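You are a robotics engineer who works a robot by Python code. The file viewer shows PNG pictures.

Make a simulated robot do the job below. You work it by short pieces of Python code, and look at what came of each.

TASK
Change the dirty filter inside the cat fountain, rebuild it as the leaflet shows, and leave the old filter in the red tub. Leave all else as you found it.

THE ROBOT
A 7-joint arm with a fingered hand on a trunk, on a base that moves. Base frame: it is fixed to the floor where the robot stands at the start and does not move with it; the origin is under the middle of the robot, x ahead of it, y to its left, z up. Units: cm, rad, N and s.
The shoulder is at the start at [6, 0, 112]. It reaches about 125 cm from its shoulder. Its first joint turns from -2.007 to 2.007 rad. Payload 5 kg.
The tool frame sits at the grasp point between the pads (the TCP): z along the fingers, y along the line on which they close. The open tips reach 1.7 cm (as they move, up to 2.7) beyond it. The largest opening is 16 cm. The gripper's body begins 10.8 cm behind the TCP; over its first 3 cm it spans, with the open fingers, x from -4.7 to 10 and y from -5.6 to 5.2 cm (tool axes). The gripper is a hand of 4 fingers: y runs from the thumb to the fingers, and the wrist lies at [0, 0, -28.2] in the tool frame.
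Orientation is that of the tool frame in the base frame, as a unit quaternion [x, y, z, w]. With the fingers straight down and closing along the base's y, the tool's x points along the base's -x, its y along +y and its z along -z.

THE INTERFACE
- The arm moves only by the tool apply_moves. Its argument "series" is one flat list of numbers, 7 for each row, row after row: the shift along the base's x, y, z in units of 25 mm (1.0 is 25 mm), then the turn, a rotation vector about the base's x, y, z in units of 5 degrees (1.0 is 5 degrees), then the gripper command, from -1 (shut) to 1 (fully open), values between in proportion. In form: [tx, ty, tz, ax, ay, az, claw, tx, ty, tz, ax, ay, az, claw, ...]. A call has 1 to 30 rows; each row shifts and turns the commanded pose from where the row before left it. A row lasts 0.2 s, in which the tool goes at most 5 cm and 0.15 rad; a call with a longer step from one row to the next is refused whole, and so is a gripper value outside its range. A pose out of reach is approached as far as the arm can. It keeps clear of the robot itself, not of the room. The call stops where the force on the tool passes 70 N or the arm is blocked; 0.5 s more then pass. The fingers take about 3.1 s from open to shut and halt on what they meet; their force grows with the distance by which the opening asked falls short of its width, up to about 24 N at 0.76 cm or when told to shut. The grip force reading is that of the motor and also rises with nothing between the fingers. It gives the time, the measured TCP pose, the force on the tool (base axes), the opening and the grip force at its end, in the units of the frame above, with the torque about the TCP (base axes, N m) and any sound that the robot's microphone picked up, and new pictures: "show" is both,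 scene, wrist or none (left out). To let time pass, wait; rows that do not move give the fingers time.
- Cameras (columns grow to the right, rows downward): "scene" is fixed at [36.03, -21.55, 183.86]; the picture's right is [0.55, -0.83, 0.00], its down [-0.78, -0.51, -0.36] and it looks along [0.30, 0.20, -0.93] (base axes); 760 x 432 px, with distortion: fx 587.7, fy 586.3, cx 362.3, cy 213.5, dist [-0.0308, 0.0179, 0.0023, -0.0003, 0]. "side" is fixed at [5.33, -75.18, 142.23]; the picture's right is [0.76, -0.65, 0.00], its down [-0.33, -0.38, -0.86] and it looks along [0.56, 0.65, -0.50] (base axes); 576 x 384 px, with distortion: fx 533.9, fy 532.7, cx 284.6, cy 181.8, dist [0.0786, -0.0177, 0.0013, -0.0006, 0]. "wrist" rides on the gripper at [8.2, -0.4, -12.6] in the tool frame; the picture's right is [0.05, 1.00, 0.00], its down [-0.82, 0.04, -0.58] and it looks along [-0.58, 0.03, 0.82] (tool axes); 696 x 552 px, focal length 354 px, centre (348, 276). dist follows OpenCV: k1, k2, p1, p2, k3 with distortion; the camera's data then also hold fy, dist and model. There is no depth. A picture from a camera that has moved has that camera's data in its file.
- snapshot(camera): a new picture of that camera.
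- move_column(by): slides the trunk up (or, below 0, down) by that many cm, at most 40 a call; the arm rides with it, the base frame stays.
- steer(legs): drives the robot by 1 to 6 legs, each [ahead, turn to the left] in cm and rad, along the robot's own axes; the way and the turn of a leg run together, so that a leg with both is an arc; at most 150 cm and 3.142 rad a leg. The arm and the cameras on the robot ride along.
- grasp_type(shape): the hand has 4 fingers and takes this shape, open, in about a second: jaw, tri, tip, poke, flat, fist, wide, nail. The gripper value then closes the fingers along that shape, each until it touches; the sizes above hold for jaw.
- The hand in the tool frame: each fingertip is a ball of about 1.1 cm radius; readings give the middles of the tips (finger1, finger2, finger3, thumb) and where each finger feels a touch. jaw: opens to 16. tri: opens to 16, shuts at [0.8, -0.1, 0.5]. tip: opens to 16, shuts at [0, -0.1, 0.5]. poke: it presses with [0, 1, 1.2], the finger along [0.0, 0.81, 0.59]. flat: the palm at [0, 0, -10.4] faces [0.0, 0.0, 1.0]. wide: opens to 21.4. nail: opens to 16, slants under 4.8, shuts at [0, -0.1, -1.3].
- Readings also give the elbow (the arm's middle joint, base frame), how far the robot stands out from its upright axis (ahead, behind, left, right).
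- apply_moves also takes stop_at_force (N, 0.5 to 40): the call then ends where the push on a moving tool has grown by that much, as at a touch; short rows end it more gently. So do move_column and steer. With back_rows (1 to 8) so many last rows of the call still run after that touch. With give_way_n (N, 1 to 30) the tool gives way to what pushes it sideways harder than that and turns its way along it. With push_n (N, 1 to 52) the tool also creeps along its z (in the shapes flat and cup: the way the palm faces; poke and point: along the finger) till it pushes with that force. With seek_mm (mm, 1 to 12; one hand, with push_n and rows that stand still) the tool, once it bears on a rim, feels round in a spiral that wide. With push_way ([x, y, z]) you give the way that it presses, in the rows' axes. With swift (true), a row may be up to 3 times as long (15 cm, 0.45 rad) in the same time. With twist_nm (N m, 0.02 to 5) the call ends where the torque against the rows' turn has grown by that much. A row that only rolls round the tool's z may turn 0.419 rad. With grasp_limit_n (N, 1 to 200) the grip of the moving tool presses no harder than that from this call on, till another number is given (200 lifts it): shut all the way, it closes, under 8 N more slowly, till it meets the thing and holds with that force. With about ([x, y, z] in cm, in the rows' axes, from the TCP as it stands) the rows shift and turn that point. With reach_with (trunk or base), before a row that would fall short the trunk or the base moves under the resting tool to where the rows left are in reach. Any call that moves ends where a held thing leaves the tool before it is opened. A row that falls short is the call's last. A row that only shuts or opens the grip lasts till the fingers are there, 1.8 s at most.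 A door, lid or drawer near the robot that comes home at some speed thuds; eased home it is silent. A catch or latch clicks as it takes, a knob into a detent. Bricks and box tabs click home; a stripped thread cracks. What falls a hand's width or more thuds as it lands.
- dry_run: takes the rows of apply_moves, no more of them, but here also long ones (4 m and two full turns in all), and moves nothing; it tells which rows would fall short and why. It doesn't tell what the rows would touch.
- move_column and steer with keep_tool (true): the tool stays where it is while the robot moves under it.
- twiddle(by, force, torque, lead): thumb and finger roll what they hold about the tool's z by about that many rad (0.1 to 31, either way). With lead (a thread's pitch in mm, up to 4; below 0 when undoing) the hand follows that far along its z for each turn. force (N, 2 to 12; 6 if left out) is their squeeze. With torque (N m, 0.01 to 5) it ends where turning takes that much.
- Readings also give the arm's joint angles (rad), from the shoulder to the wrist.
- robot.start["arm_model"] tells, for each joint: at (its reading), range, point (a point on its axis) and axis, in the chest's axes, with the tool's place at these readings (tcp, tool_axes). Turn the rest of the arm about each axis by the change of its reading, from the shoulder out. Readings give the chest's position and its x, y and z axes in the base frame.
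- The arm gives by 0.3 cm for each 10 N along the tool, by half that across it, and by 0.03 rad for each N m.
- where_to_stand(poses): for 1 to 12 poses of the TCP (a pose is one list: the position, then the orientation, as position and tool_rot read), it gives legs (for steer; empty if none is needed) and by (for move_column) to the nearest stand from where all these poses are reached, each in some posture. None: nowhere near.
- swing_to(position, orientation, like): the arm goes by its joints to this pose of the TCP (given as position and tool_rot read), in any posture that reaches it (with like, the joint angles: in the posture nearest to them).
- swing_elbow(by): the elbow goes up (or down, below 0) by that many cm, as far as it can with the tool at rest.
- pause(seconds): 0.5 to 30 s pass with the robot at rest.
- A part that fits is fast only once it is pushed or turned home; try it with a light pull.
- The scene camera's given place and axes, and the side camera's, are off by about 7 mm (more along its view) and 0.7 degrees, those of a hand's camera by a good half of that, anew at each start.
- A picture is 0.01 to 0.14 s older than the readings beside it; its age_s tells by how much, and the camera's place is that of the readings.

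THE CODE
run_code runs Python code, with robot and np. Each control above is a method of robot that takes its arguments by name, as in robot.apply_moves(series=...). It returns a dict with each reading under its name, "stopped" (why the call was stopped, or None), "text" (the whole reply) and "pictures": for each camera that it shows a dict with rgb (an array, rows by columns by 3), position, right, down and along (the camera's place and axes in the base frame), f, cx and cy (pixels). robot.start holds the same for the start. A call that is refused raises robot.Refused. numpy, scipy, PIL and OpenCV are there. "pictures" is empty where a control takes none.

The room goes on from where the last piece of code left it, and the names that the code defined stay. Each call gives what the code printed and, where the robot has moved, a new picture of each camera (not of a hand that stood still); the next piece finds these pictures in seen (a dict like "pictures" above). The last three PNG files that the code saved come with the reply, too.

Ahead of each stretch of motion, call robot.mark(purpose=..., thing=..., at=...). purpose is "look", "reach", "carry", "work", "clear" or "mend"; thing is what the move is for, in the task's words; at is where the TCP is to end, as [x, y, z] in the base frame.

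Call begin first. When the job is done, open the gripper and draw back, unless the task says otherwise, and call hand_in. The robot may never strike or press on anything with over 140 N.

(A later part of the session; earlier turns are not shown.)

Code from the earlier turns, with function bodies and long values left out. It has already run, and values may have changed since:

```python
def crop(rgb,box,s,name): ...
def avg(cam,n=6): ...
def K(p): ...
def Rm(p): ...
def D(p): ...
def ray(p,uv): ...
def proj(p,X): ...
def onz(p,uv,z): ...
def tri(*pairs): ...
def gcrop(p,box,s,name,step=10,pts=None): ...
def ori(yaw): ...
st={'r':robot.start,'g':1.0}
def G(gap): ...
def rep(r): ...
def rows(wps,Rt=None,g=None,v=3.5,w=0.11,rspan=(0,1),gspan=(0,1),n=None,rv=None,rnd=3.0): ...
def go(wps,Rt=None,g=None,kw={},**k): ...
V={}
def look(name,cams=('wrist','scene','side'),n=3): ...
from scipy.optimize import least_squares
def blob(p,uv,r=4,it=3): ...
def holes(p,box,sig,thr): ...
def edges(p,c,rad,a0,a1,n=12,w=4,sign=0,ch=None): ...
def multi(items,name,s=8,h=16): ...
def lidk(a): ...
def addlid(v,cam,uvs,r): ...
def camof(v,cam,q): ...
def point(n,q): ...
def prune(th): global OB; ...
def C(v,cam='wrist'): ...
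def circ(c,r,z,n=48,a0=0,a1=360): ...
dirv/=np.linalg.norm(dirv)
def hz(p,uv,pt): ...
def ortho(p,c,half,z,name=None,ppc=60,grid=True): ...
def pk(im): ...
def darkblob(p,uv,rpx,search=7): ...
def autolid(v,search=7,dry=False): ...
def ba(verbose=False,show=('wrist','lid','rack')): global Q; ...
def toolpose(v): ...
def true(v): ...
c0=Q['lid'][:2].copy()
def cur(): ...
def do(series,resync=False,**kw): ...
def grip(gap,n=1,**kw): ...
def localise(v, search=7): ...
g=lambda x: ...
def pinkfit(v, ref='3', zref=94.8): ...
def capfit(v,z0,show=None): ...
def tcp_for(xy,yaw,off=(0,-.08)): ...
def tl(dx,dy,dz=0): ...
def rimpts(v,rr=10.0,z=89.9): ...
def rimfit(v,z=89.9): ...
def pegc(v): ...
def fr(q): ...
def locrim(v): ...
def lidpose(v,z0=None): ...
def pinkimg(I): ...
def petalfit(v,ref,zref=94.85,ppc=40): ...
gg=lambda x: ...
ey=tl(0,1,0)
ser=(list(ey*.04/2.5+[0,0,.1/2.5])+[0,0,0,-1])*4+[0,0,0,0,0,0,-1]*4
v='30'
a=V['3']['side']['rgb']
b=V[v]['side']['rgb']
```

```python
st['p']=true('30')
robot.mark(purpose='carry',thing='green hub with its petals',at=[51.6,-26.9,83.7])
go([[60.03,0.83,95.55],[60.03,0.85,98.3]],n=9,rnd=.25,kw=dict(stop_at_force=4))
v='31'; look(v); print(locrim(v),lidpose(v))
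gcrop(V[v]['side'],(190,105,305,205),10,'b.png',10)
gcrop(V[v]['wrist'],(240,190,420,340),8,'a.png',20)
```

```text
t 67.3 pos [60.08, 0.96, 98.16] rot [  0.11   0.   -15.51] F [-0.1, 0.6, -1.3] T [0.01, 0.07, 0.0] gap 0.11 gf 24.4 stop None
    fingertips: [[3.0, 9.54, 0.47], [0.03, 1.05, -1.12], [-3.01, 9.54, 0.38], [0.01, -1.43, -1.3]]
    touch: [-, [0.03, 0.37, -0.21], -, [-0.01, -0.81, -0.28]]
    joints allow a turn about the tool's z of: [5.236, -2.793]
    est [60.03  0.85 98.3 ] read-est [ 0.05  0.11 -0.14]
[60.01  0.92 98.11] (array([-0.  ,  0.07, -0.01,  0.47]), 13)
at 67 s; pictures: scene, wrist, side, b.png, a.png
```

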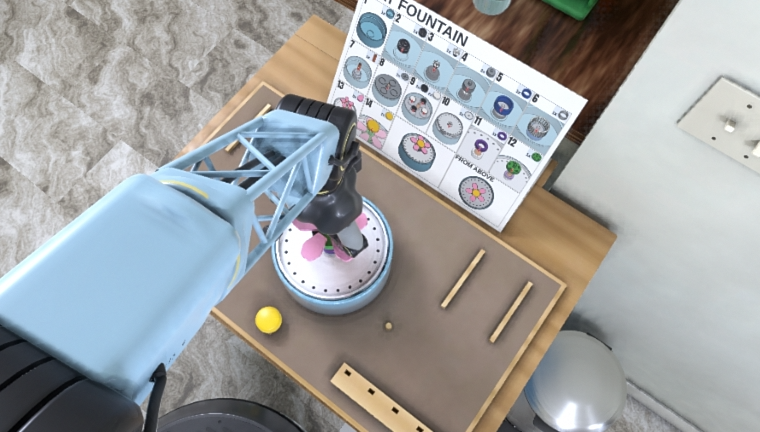

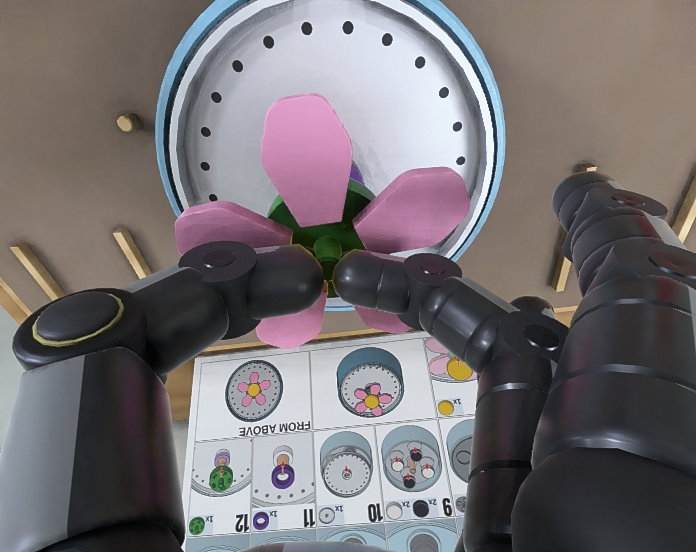

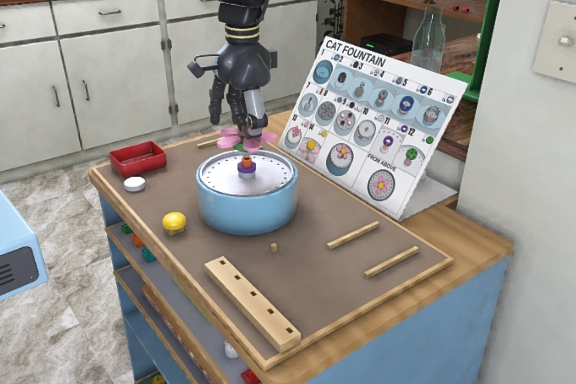

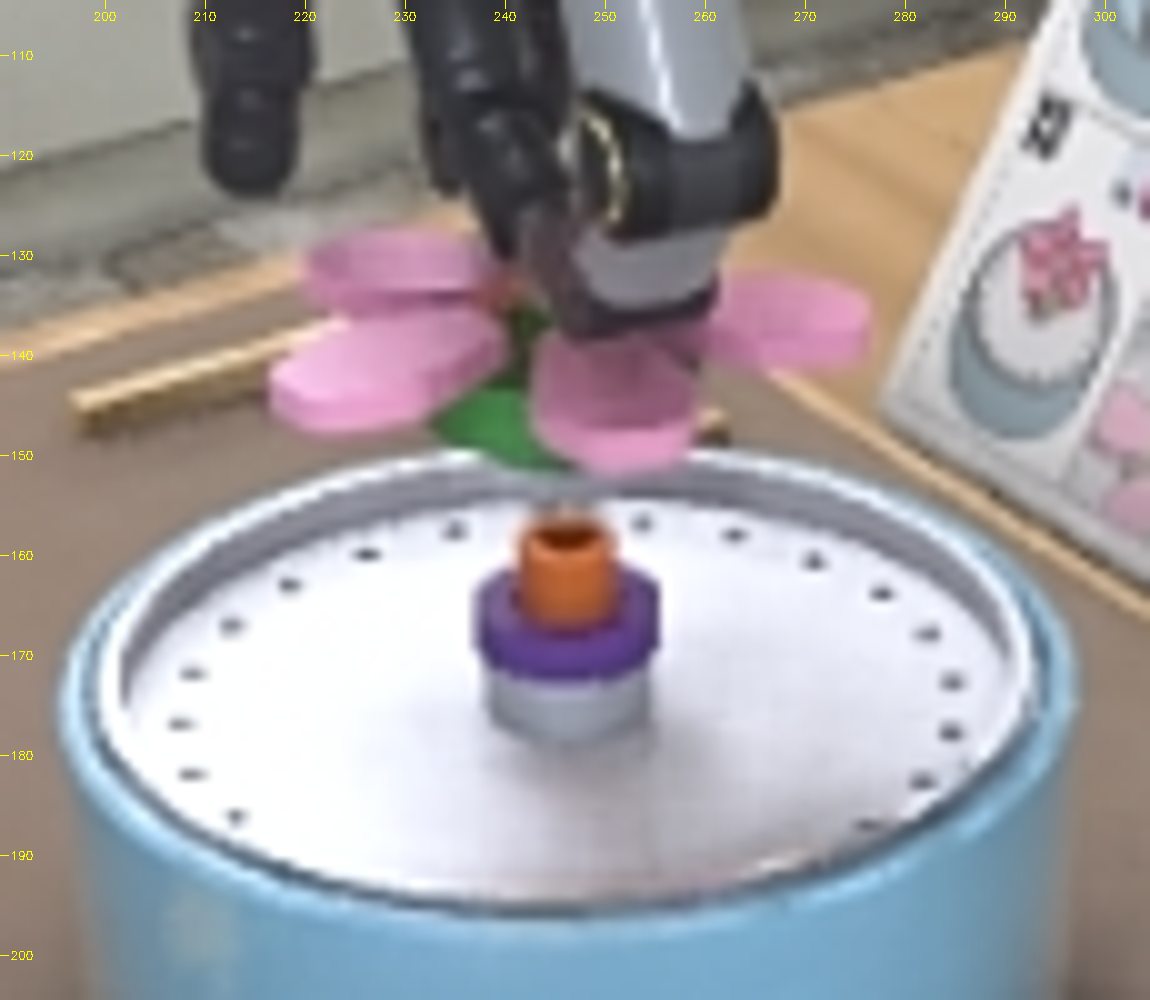

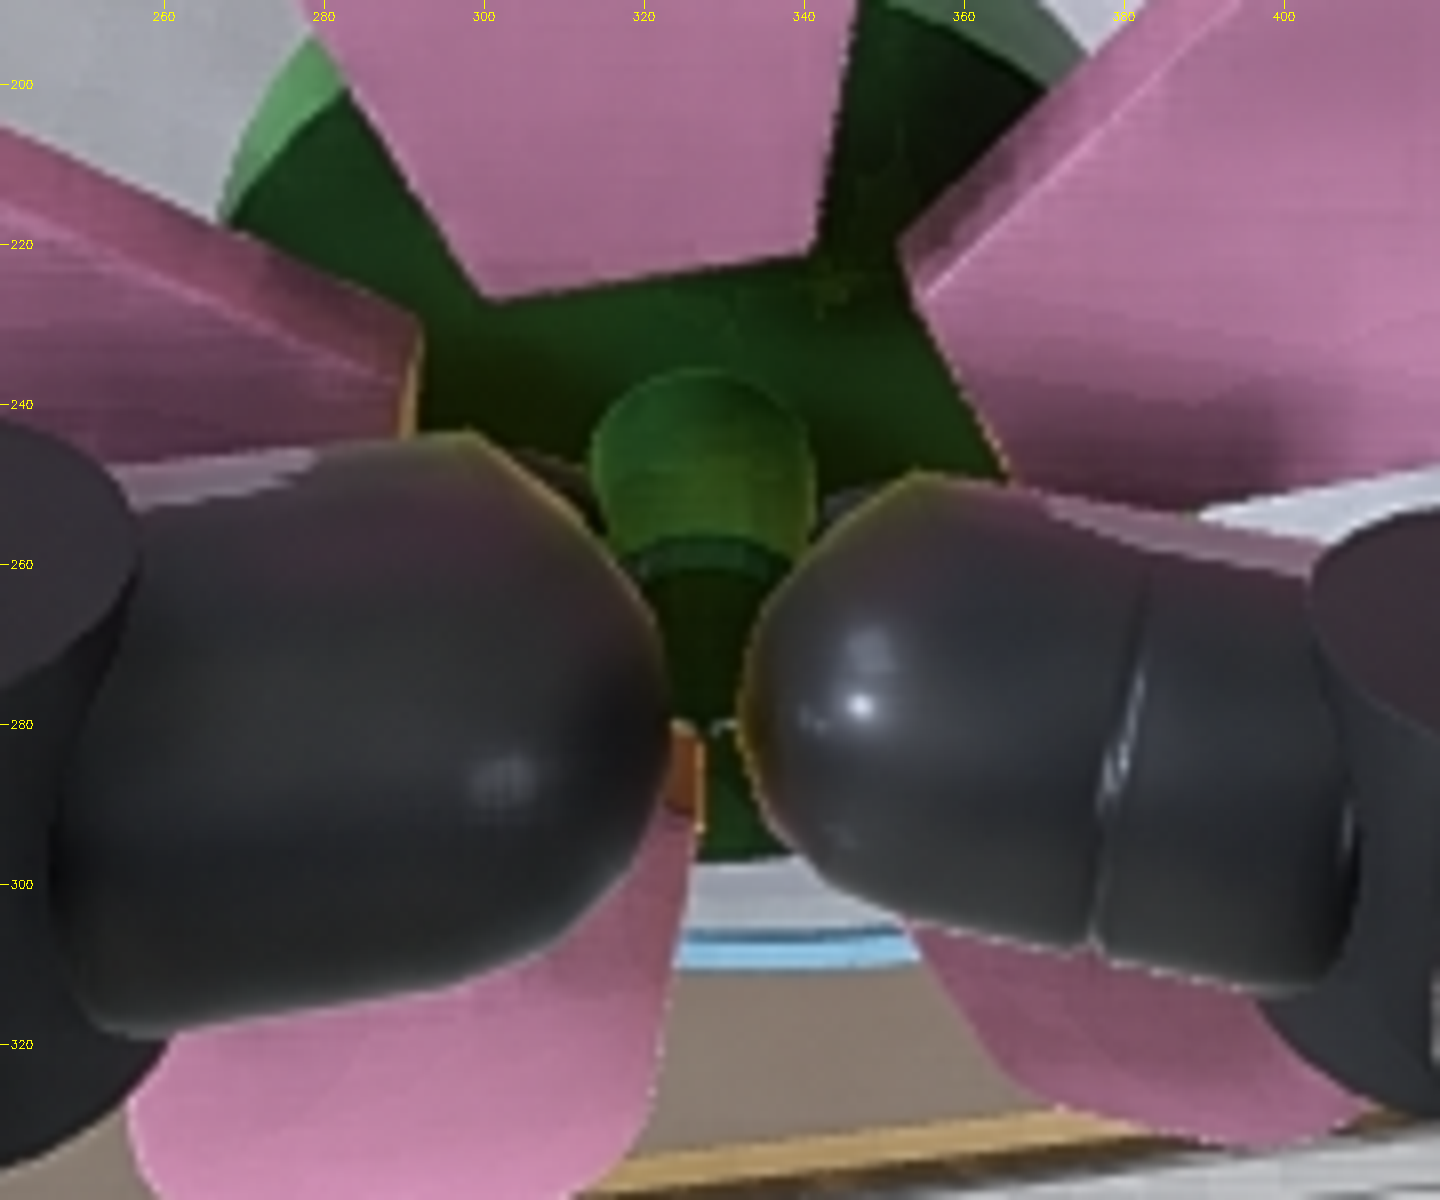

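```python
st['p']=true('31')
go([[51.8,-26.2,98.1],[51.6,-26.9,84.7]],v=3,rnd=7)
go([[51.6,-26.9,83.2]],n=6,kw=dict(stop_at_force=2))
v='32'; look(v)
gcrop(V[v]['side'],(260,200,400,320),9,'b.png',10)
```

```text
t 71.3 pos [51.54, -26.96, 84.58] rot [  0.     0.23 -15.51] F [0.0, 0.2, -0.9] T [0.0, 0.02, 0.01] gap 0.13 gf 24.3 stop None
    fingertips: [[3.0, 9.54, 0.47], [0.04, 0.99, -1.1], [-3.01, 9.54, 0.38], [-0.01, -1.63, -1.38]]
    touch: [-, [-0.01, 0.39, -0.13], -, [-0.06, -0.75, -0.25]]
    joints allow a turn about the tool's z of: [5.934, -2.269]
    est [ 51.6 -26.9  84.7] read-est [-0.06 -0.06 -0.12]
t 72.7 pos [51.64, -26.86, 84.13] rot [  0.     0.11 -15.51] F [-0.5, 0.3, 0.1] T [-0.03, 0.01, -0.04] gap 0.15 gf 24.0 stop stopped in row 5: the force on the tool changed by as much as was asked; the commanded pose now lies on the row's line, as far along as the tool got
    fingertips: [[3.0, 9.54, 0.47], [-0.06, 1.01, -1.13], [-3.01, 9.54, 0.38], [-0.01, -1.63, -1.38]]
    touch: [-, [0.08, 0.41, -0.13], -, [-0.02, -0.79, -0.33]]
    joints allow a turn about the tool's z of: [5.934, -2.269]
    stopped in row 5: the force on the tool changed by as much as was asked; the commanded pose now lies on the row's line, as far along as the tool got
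    est [ 51.64 -26.86  84.13] read-est [0. 0. 0.]
at 73 s; pictures: scene, wrist, side, b.png
```

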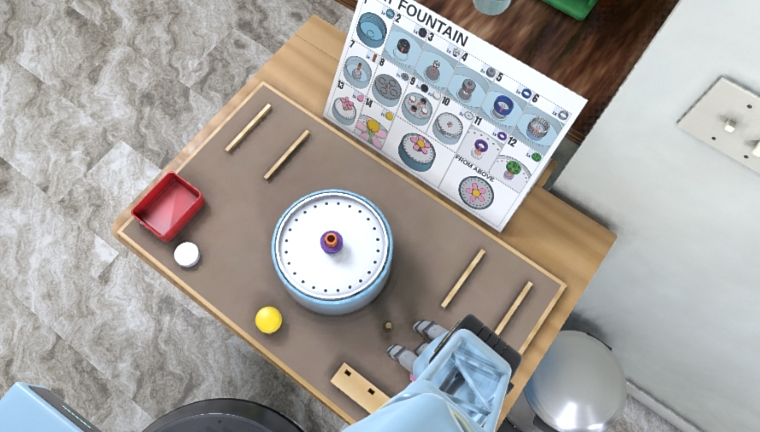

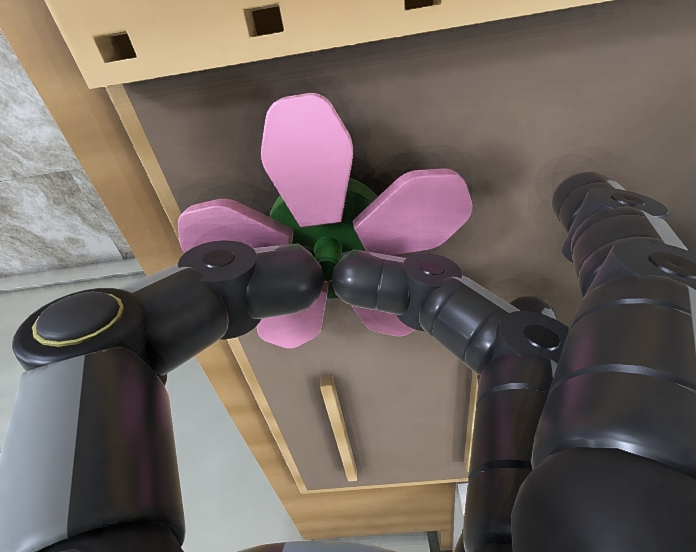

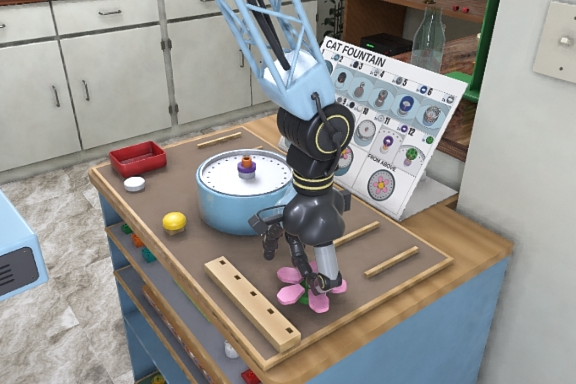

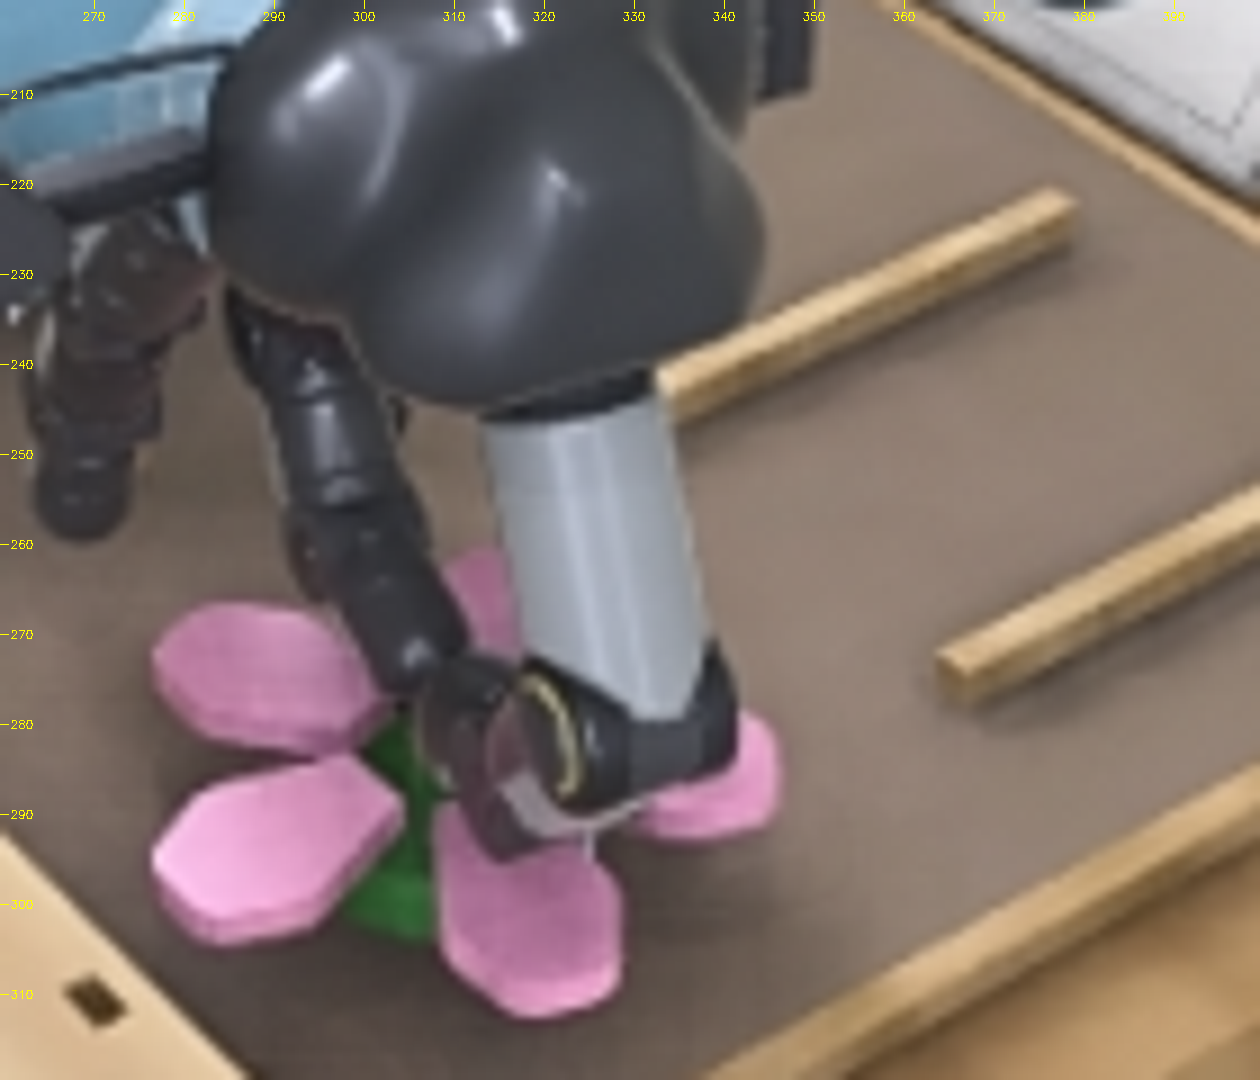

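```python
HUBPARK=st['p'].copy()
robot.mark(purpose='clear',thing='green hub with its petals',at=[51.6,-26.9,88])
grip(1.8,1)
t=tcp_for(c0+[0,.03],-15.5,(0,-.12))
robot.mark(purpose='reach',thing='purple collar',at=[float(t[0]),float(t[1]),90.7])
go([[st['p'][0],st['p'][1],96.5],[t[0],t[1]-1,96.5],[t[0],t[1],94.3]],ori(-15.5),g=G(4.3),gspan=(.2,.8),v=3.8,rnd=6)
v='33'; look(v); print(locrim(v),lidpose(v))
gcrop(V[v]['wrist'],(240,170,420,320),8,'a.png',10)
gcrop(V['32']['side'],(225,145,270,185),24,'b.png',10)
```

```text
t 74.2 pos [51.63, -26.86, 84.12] rot [  0.     0.11 -15.51] F [-0.3, -0.1, 0.7] T [0.01, 0.04, -0.01] gap 1.82 gf 0.0 stop None
    mean force: [0.32, 0.02, 0.33]
    fingertips: [[3.0, 12.35, -1.35], [0.03, 1.9, -1.18], [-3.0, 12.41, -1.48], [0.07, -2.23, -1.4]]
    joints allow a turn about the tool's z of: [5.934, -2.269]
    est [ 51.64 -26.86  84.13] read-est [-0.01  0.   -0.01]
t 77.7 pos [59.75, 0.79, 94.3] rot [  0.     0.11 -15.51] F [0.0, -0.4, 0.3] T [0.02, 0.0, 0.0] gap 4.01 gf 0.0 stop None
    fingertips: [[3.07, 12.43, -1.45], [-0.06, 3.21, -1.13], [-3.02, 12.6, -1.48], [0.0, -3.37, -1.4]]
    joints allow a turn about the tool's z of: [5.236, -2.793]
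    est [59.93  0.86 94.3 ] read-est [-0.18 -0.07  0.  ]
[59.81  0.78 94.44] (array([-0.01,  0.06,  0.  ,  0.46]), 19)
at 78 s; pictures: scene, wrist, side, a.png, b.png
```

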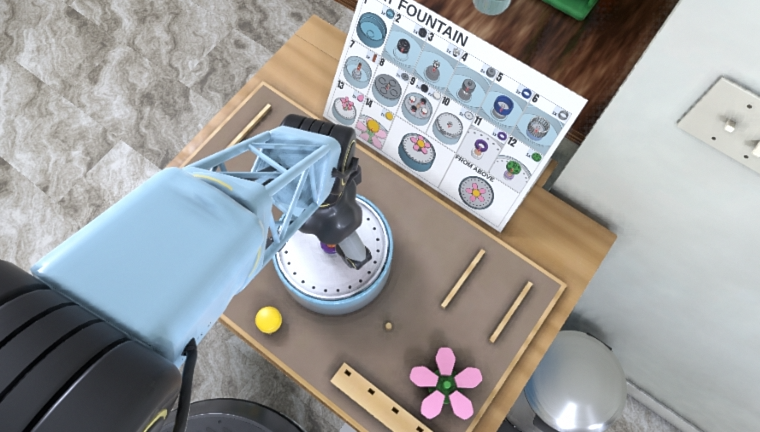

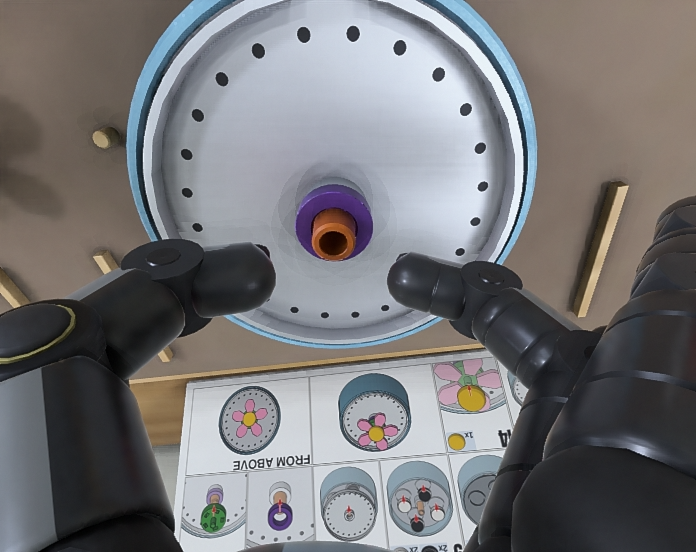

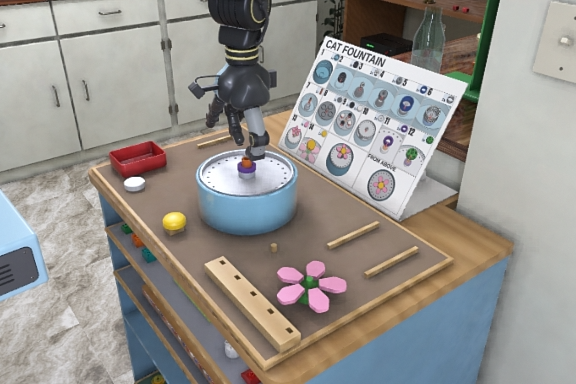

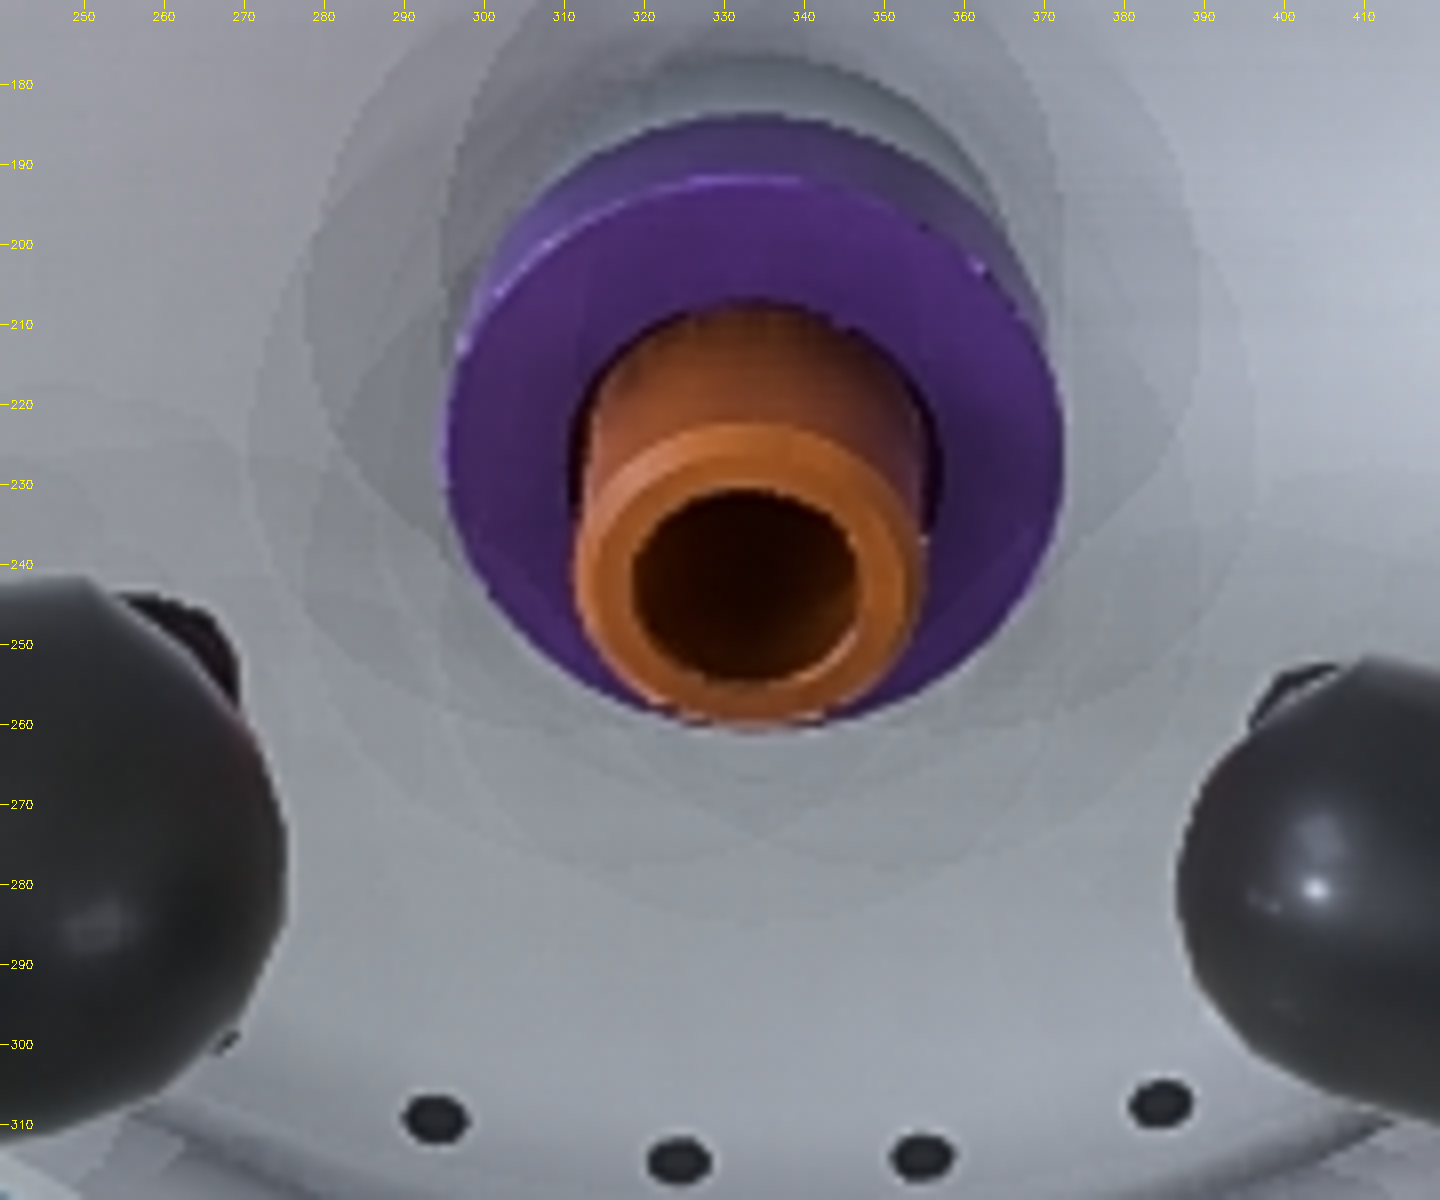

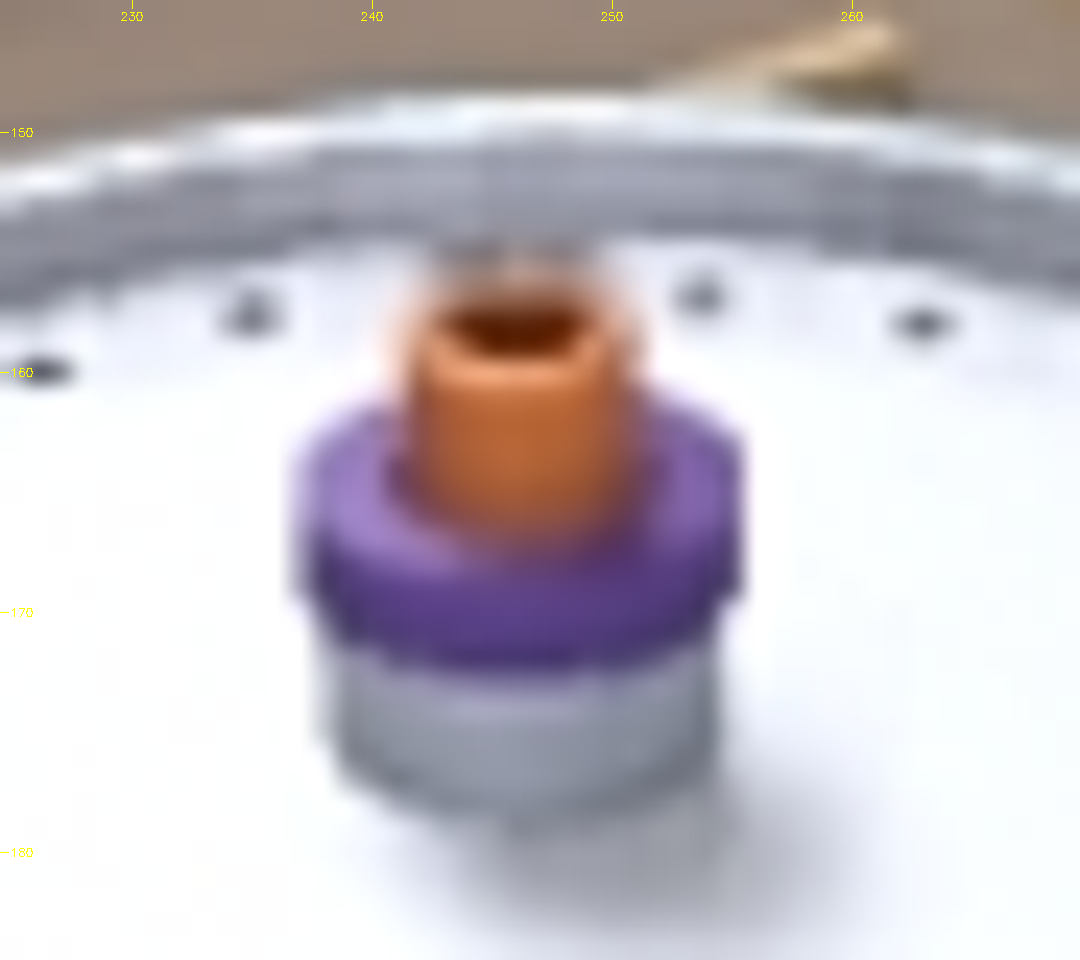

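```python
w=C('33'); d=C('32','side'); s=C('32','scene')
def cfit(p,U,z):
    X_=np.array([onz(p,u,z) for u in U]); m=X_.mean(0)
    return least_squares(lambda q:np.hypot(X_[:,0]-q[0],X_[:,1]-q[1])-q[2],[m[0],m[1],1.5],loss='soft_l1',f_scale=.02).x
Ut=edges(w,(332.7,242.7),13.3,0,345,24,w=3,sign=1)
print('tube top',tri((w,(332.7,242.8)),(d,(246.1,158.0)))); 
for z in (93.2,93.3,93.4,93.5): print(z,cfit(w,Ut,z))
Uc=[(295,226),(297.5,213),(308,200),(333,191.6),(362,203),(372.5,226),(366,243.5),(352,256),(310,253.5),(300,243)]
for z in (91.4,91.5,91.6,91.7): print(z,cfit(w,Uc,z))
for z in (90.4,90.5,90.6,90.7): print('bottom',z,onz(w,(333,183.6),z))
print('neck base',onz(w,(333,176),89.05))
for nm,v_,r in [('collar bottom',172.7,1.85),('collar top',168.6,1.85),('neck bottom',178.8,1.6)]: print(nm,hz(d,(246,v_),c0+dirv*r))
print(onz(s,(331.3,239.5),93.4))
gcrop(V['32']['scene'],(315,225,350,260),24,'b.png',10,proj(s,np.r_[circ(c0,1.85,91.55),circ(c0,.9,93.4)]))
```

```text
tube top (array([59.9 ,  0.73, 92.88]), [0.04, 0.04])
93.2 [59.69  0.8   0.62]
93.3 [59.63  0.81  0.62]
93.4 [59.58  0.83  0.61]
93.5 [59.52  0.84  0.61]
91.4 [59.9   0.73  1.86]
91.5 [59.85  0.75  1.85]
91.6 [59.8   0.76  1.84]
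91.7 [59.75  0.78  1.83]
bottom 90.4 [58.08  1.13 90.4 ]
bottom 90.5 [58.05  1.14 90.5 ]
bottom 90.6 [58.01  1.15 90.6 ]
bottom 90.7 [57.97  1.16 90.7 ]
neck base [58.19  1.07 89.05]
collar bottom 90.59926767416655
collar top 91.52921395960922
neck bottom 89.05396185008686
[59.62  0.37 93.4 ]
at 78 s; pictures: b.png
```

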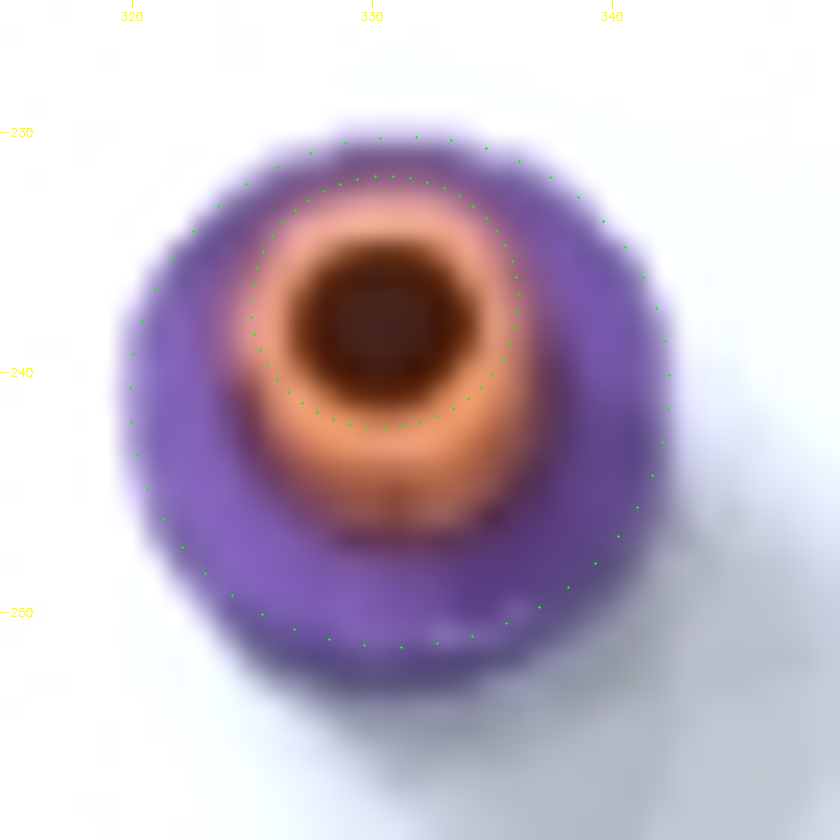

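```python
st['p']=true('33'); t=tcp_for([59.9,.73],-15.5,(0,-.12))
go([[t[0],t[1],90.6]],n=7,kw=dict(stop_at_force=3))
v='34'; look(v,('wrist',)); print(locrim(v),t)
gcrop(V[v]['wrist'],(240,190,420,340),8,'a.png',10)
```

```text
t 79.9 pos [59.92, 0.93, 90.57] rot [  0.     0.11 -15.51] F [-0.3, 0.0, -0.1] T [0.04, -0.02, -0.02] gap 4.01 gf 0.1 stop None
    fingertips: [[3.07, 12.43, -1.45], [-0.06, 3.21, -1.13], [-3.02, 12.6, -1.48], [0.0, -3.37, -1.4]]
    joints allow a turn about the tool's z of: [5.236, -2.793]
    est [59.93  0.85 90.6 ] read-est [-0.01  0.08 -0.03]
[59.95  0.82 90.56] [59.93  0.85]
at 80 s; pictures: scene, wrist, side, a.png
```

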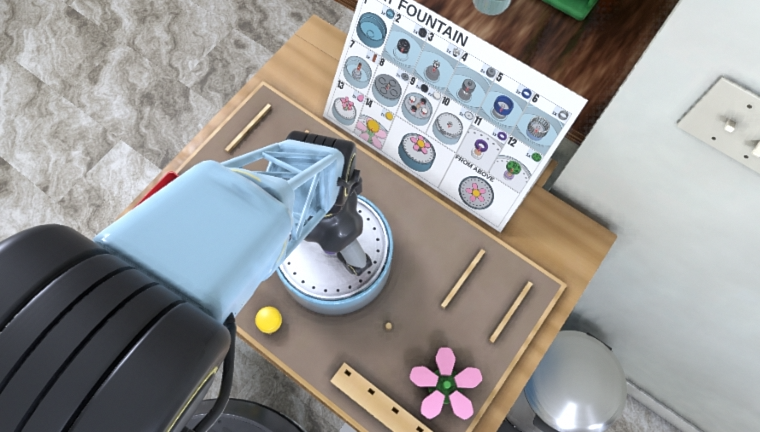

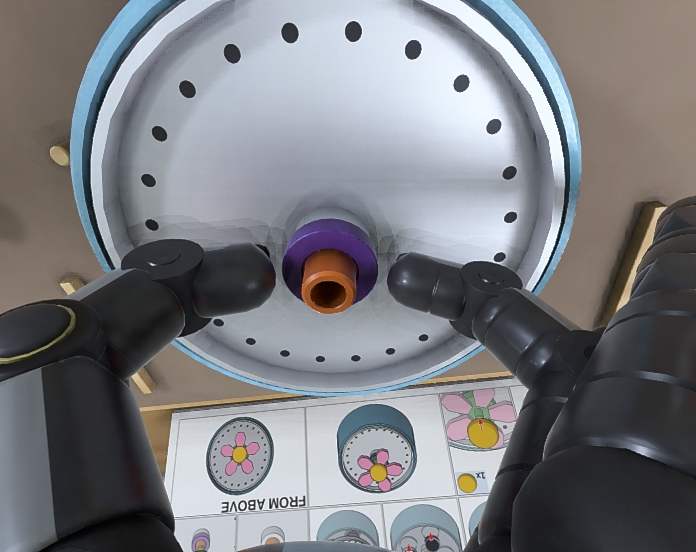

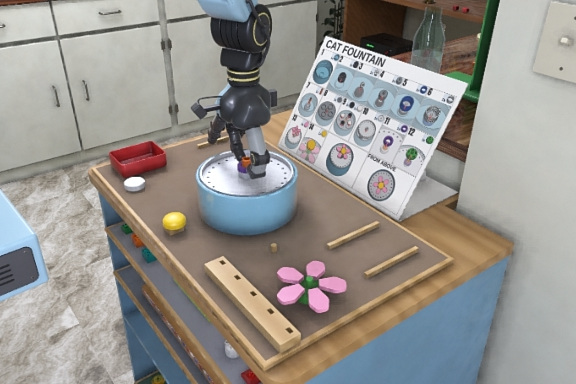

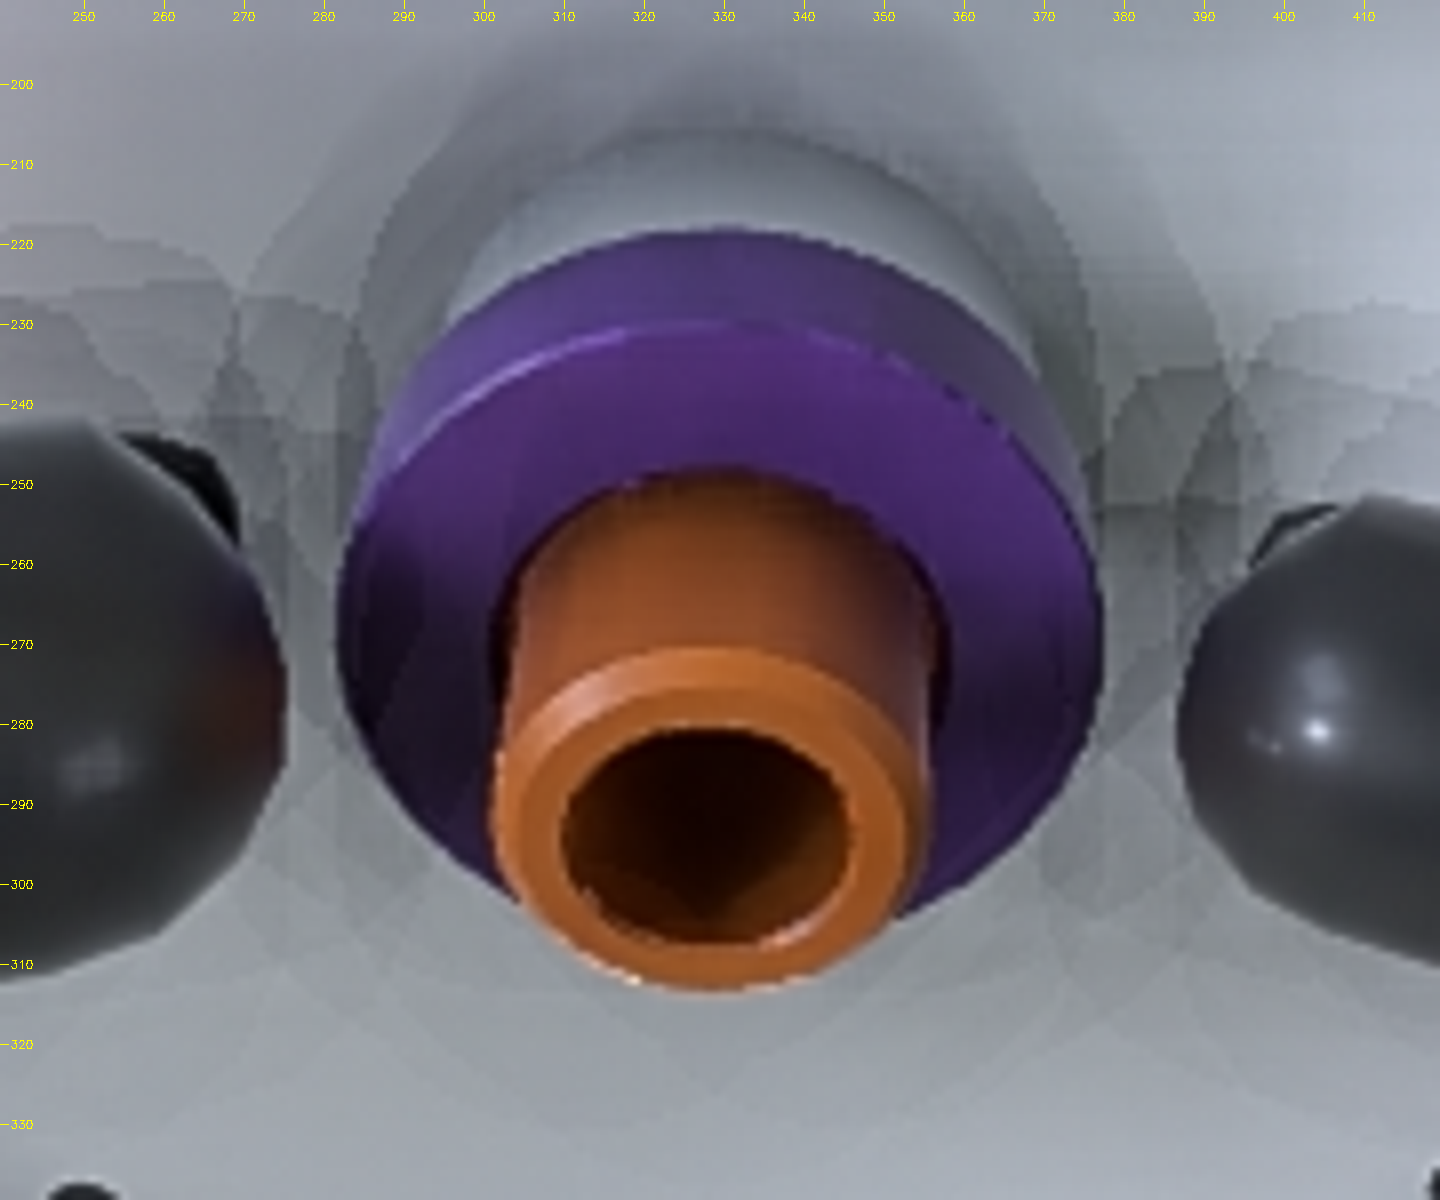

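```python
st['p']=true('34')
do([0,0,0,0,0,0,G(2.4)]*3,grasp_limit_n=200)
v='35'; look(v,('wrist','side')); print(locrim(v),lidpose(v))
gcrop(V[v]['wrist'],(240,190,420,340),8,'a.png',10)
```

```text
t 81.6 pos [59.97, 0.87, 90.54] rot [  0.     0.11 -15.51] F [0.6, -0.2, 3.6] T [-0.01, 0.02, -0.01] gap 2.86 gf 16.6 stop None
    mean force: [-0.03, 0.02, 1.3]
    fingertips: [[2.97, 10.23, 0.13], [0.01, 2.52, -1.19], [-3.02, 10.28, 0.03], [-0.02, -2.83, -1.38]]
    touch: [-, [0.28, 1.81, -0.4], -, [-0.36, -1.91, -0.37]]
    joints allow a turn about the tool's z of: [5.236, -2.793]
    est [59.95  0.82 90.56] read-est [ 0.02  0.05 -0.02]
[59.99  0.84 90.68] (array([-0.  ,  0.07,  0.02,  0.43]), 19)
at 82 s; pictures: scene, wrist, side, a.png
```

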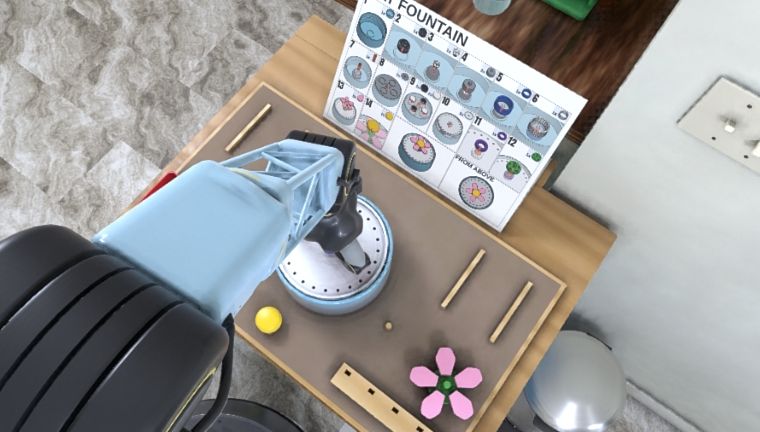

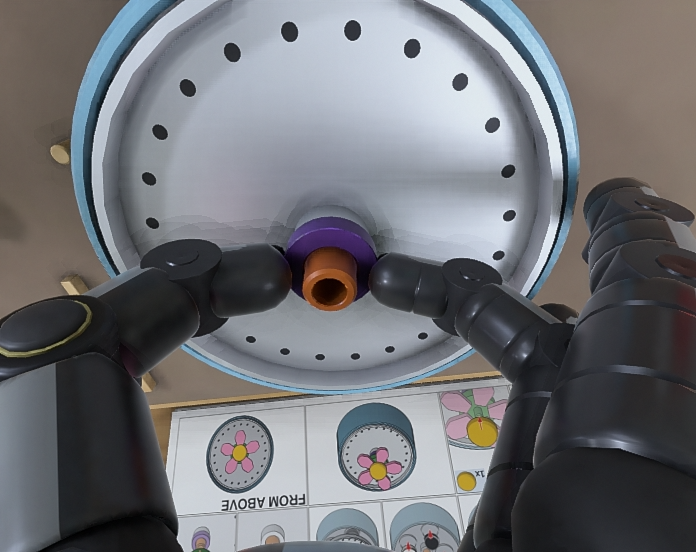

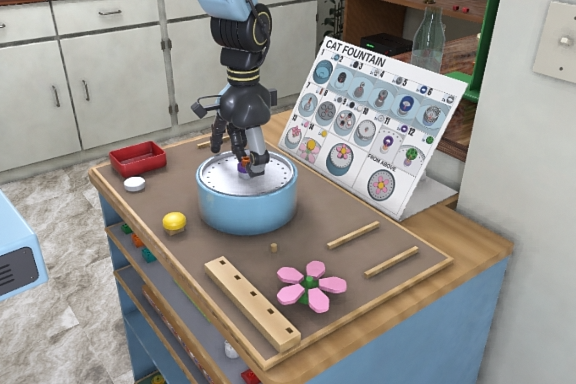

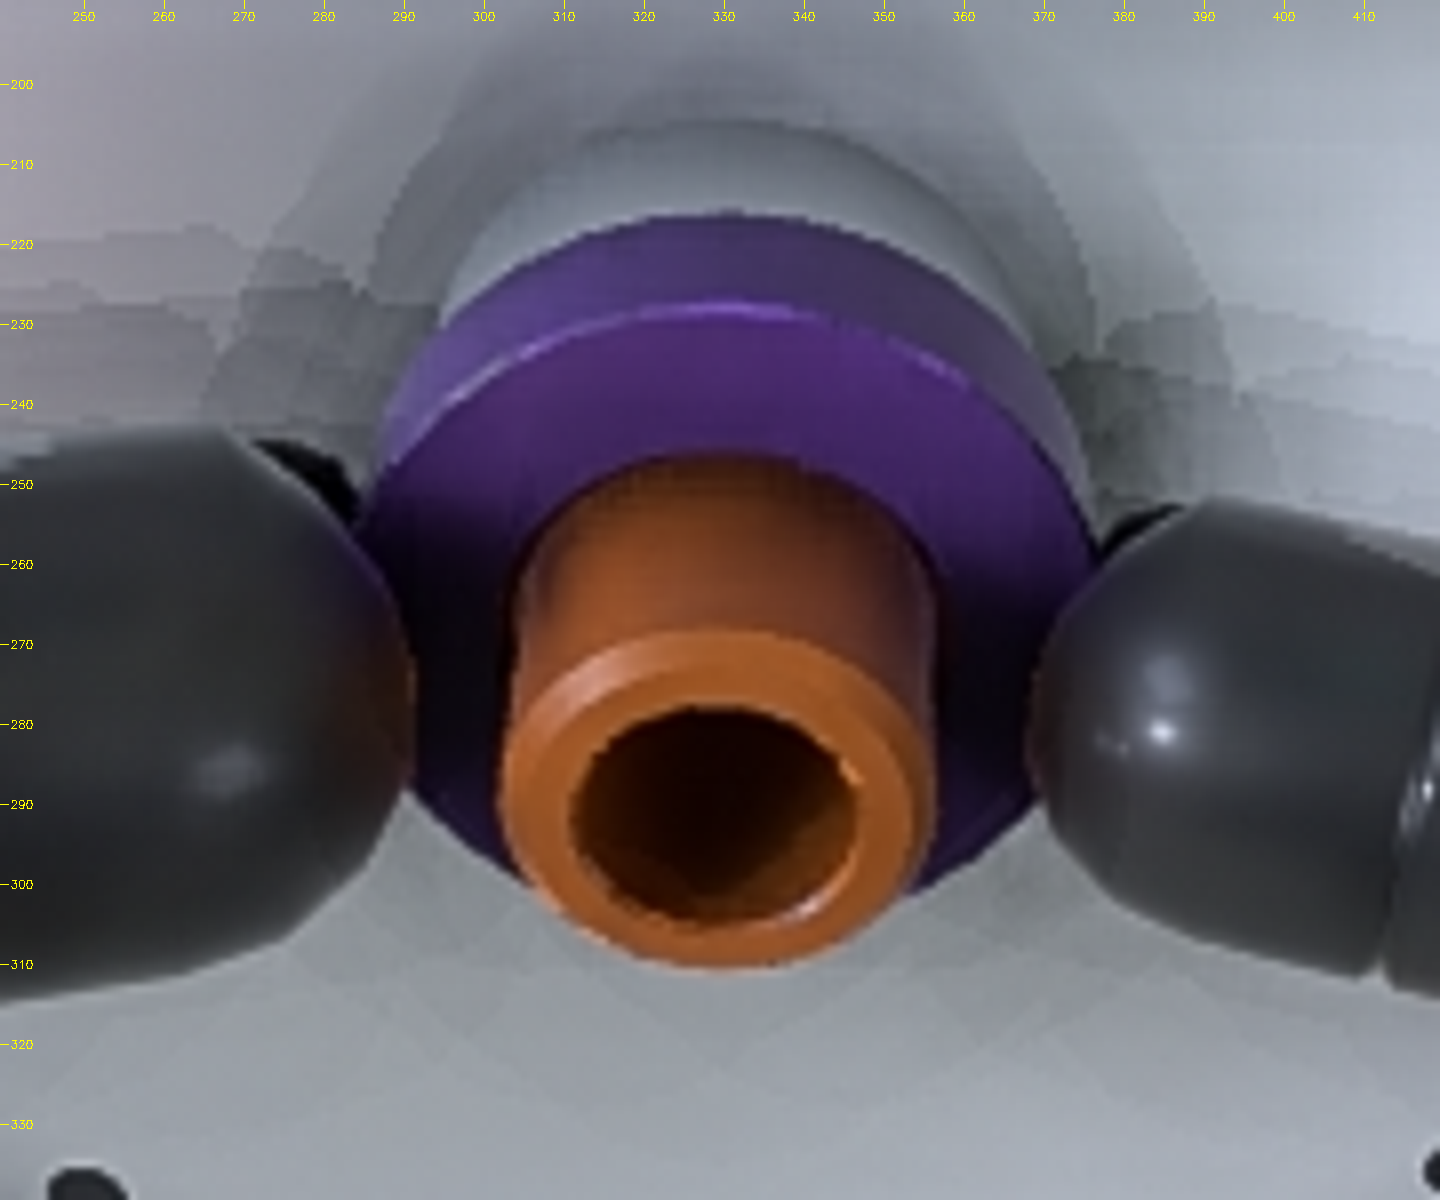

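```python
st['p']=true('35'); COLG=st['p'].copy(); g=st['g']
ey=tl(0,1,0); ex=-tl(1,0,0)
robot.mark(purpose='work',thing='purple collar',at=[59.9,0.5,91.1])
ser=(list(-ey*.09/2.5+[0,0,.02/2.5])+list(ex*1.3/5)+[g])*4+[0,0,0,0,0,0,g]*3
r=do(ser,stop_at_force=4,resync=True)
v='36'; look(v,('wrist','side')); print(locrim(v),lidpose(v))
gcrop(V[v]['wrist'],(240,190,420,340),8,'a.png',10)
gcrop(V[v]['side'],(190,115,305,205),10,'b.png',10)
```

```text
t 83.2 pos [59.98, 0.53, 90.68] rot [  5.17  -0.8  -15.52] F [-0.2, -0.1, 2.1] T [-0.03, -0.01, 0.03] gap 2.85 gf 14.0 stop None
    mean force: [-0.11, 0.22, 2.46]
    fingertips: [[2.96, 9.55, 0.44], [0.01, 2.52, -1.19], [-2.96, 9.55, 0.55], [-0.04, -2.71, -1.4]]
    touch: [-, [0.32, 1.79, -0.37], -, [-0.26, -1.93, -0.45]]
    joints allow a turn about the tool's z of: [5.411, -2.618]
    est [59.98  0.53 90.68] read-est [0. 0. 0.]
[59.99  0.45 90.7 ] (array([ 0.  , -0.2 ,  0.01, -0.15]), 19)
at 83 s; pictures: scene, wrist, side, a.png, b.png
```

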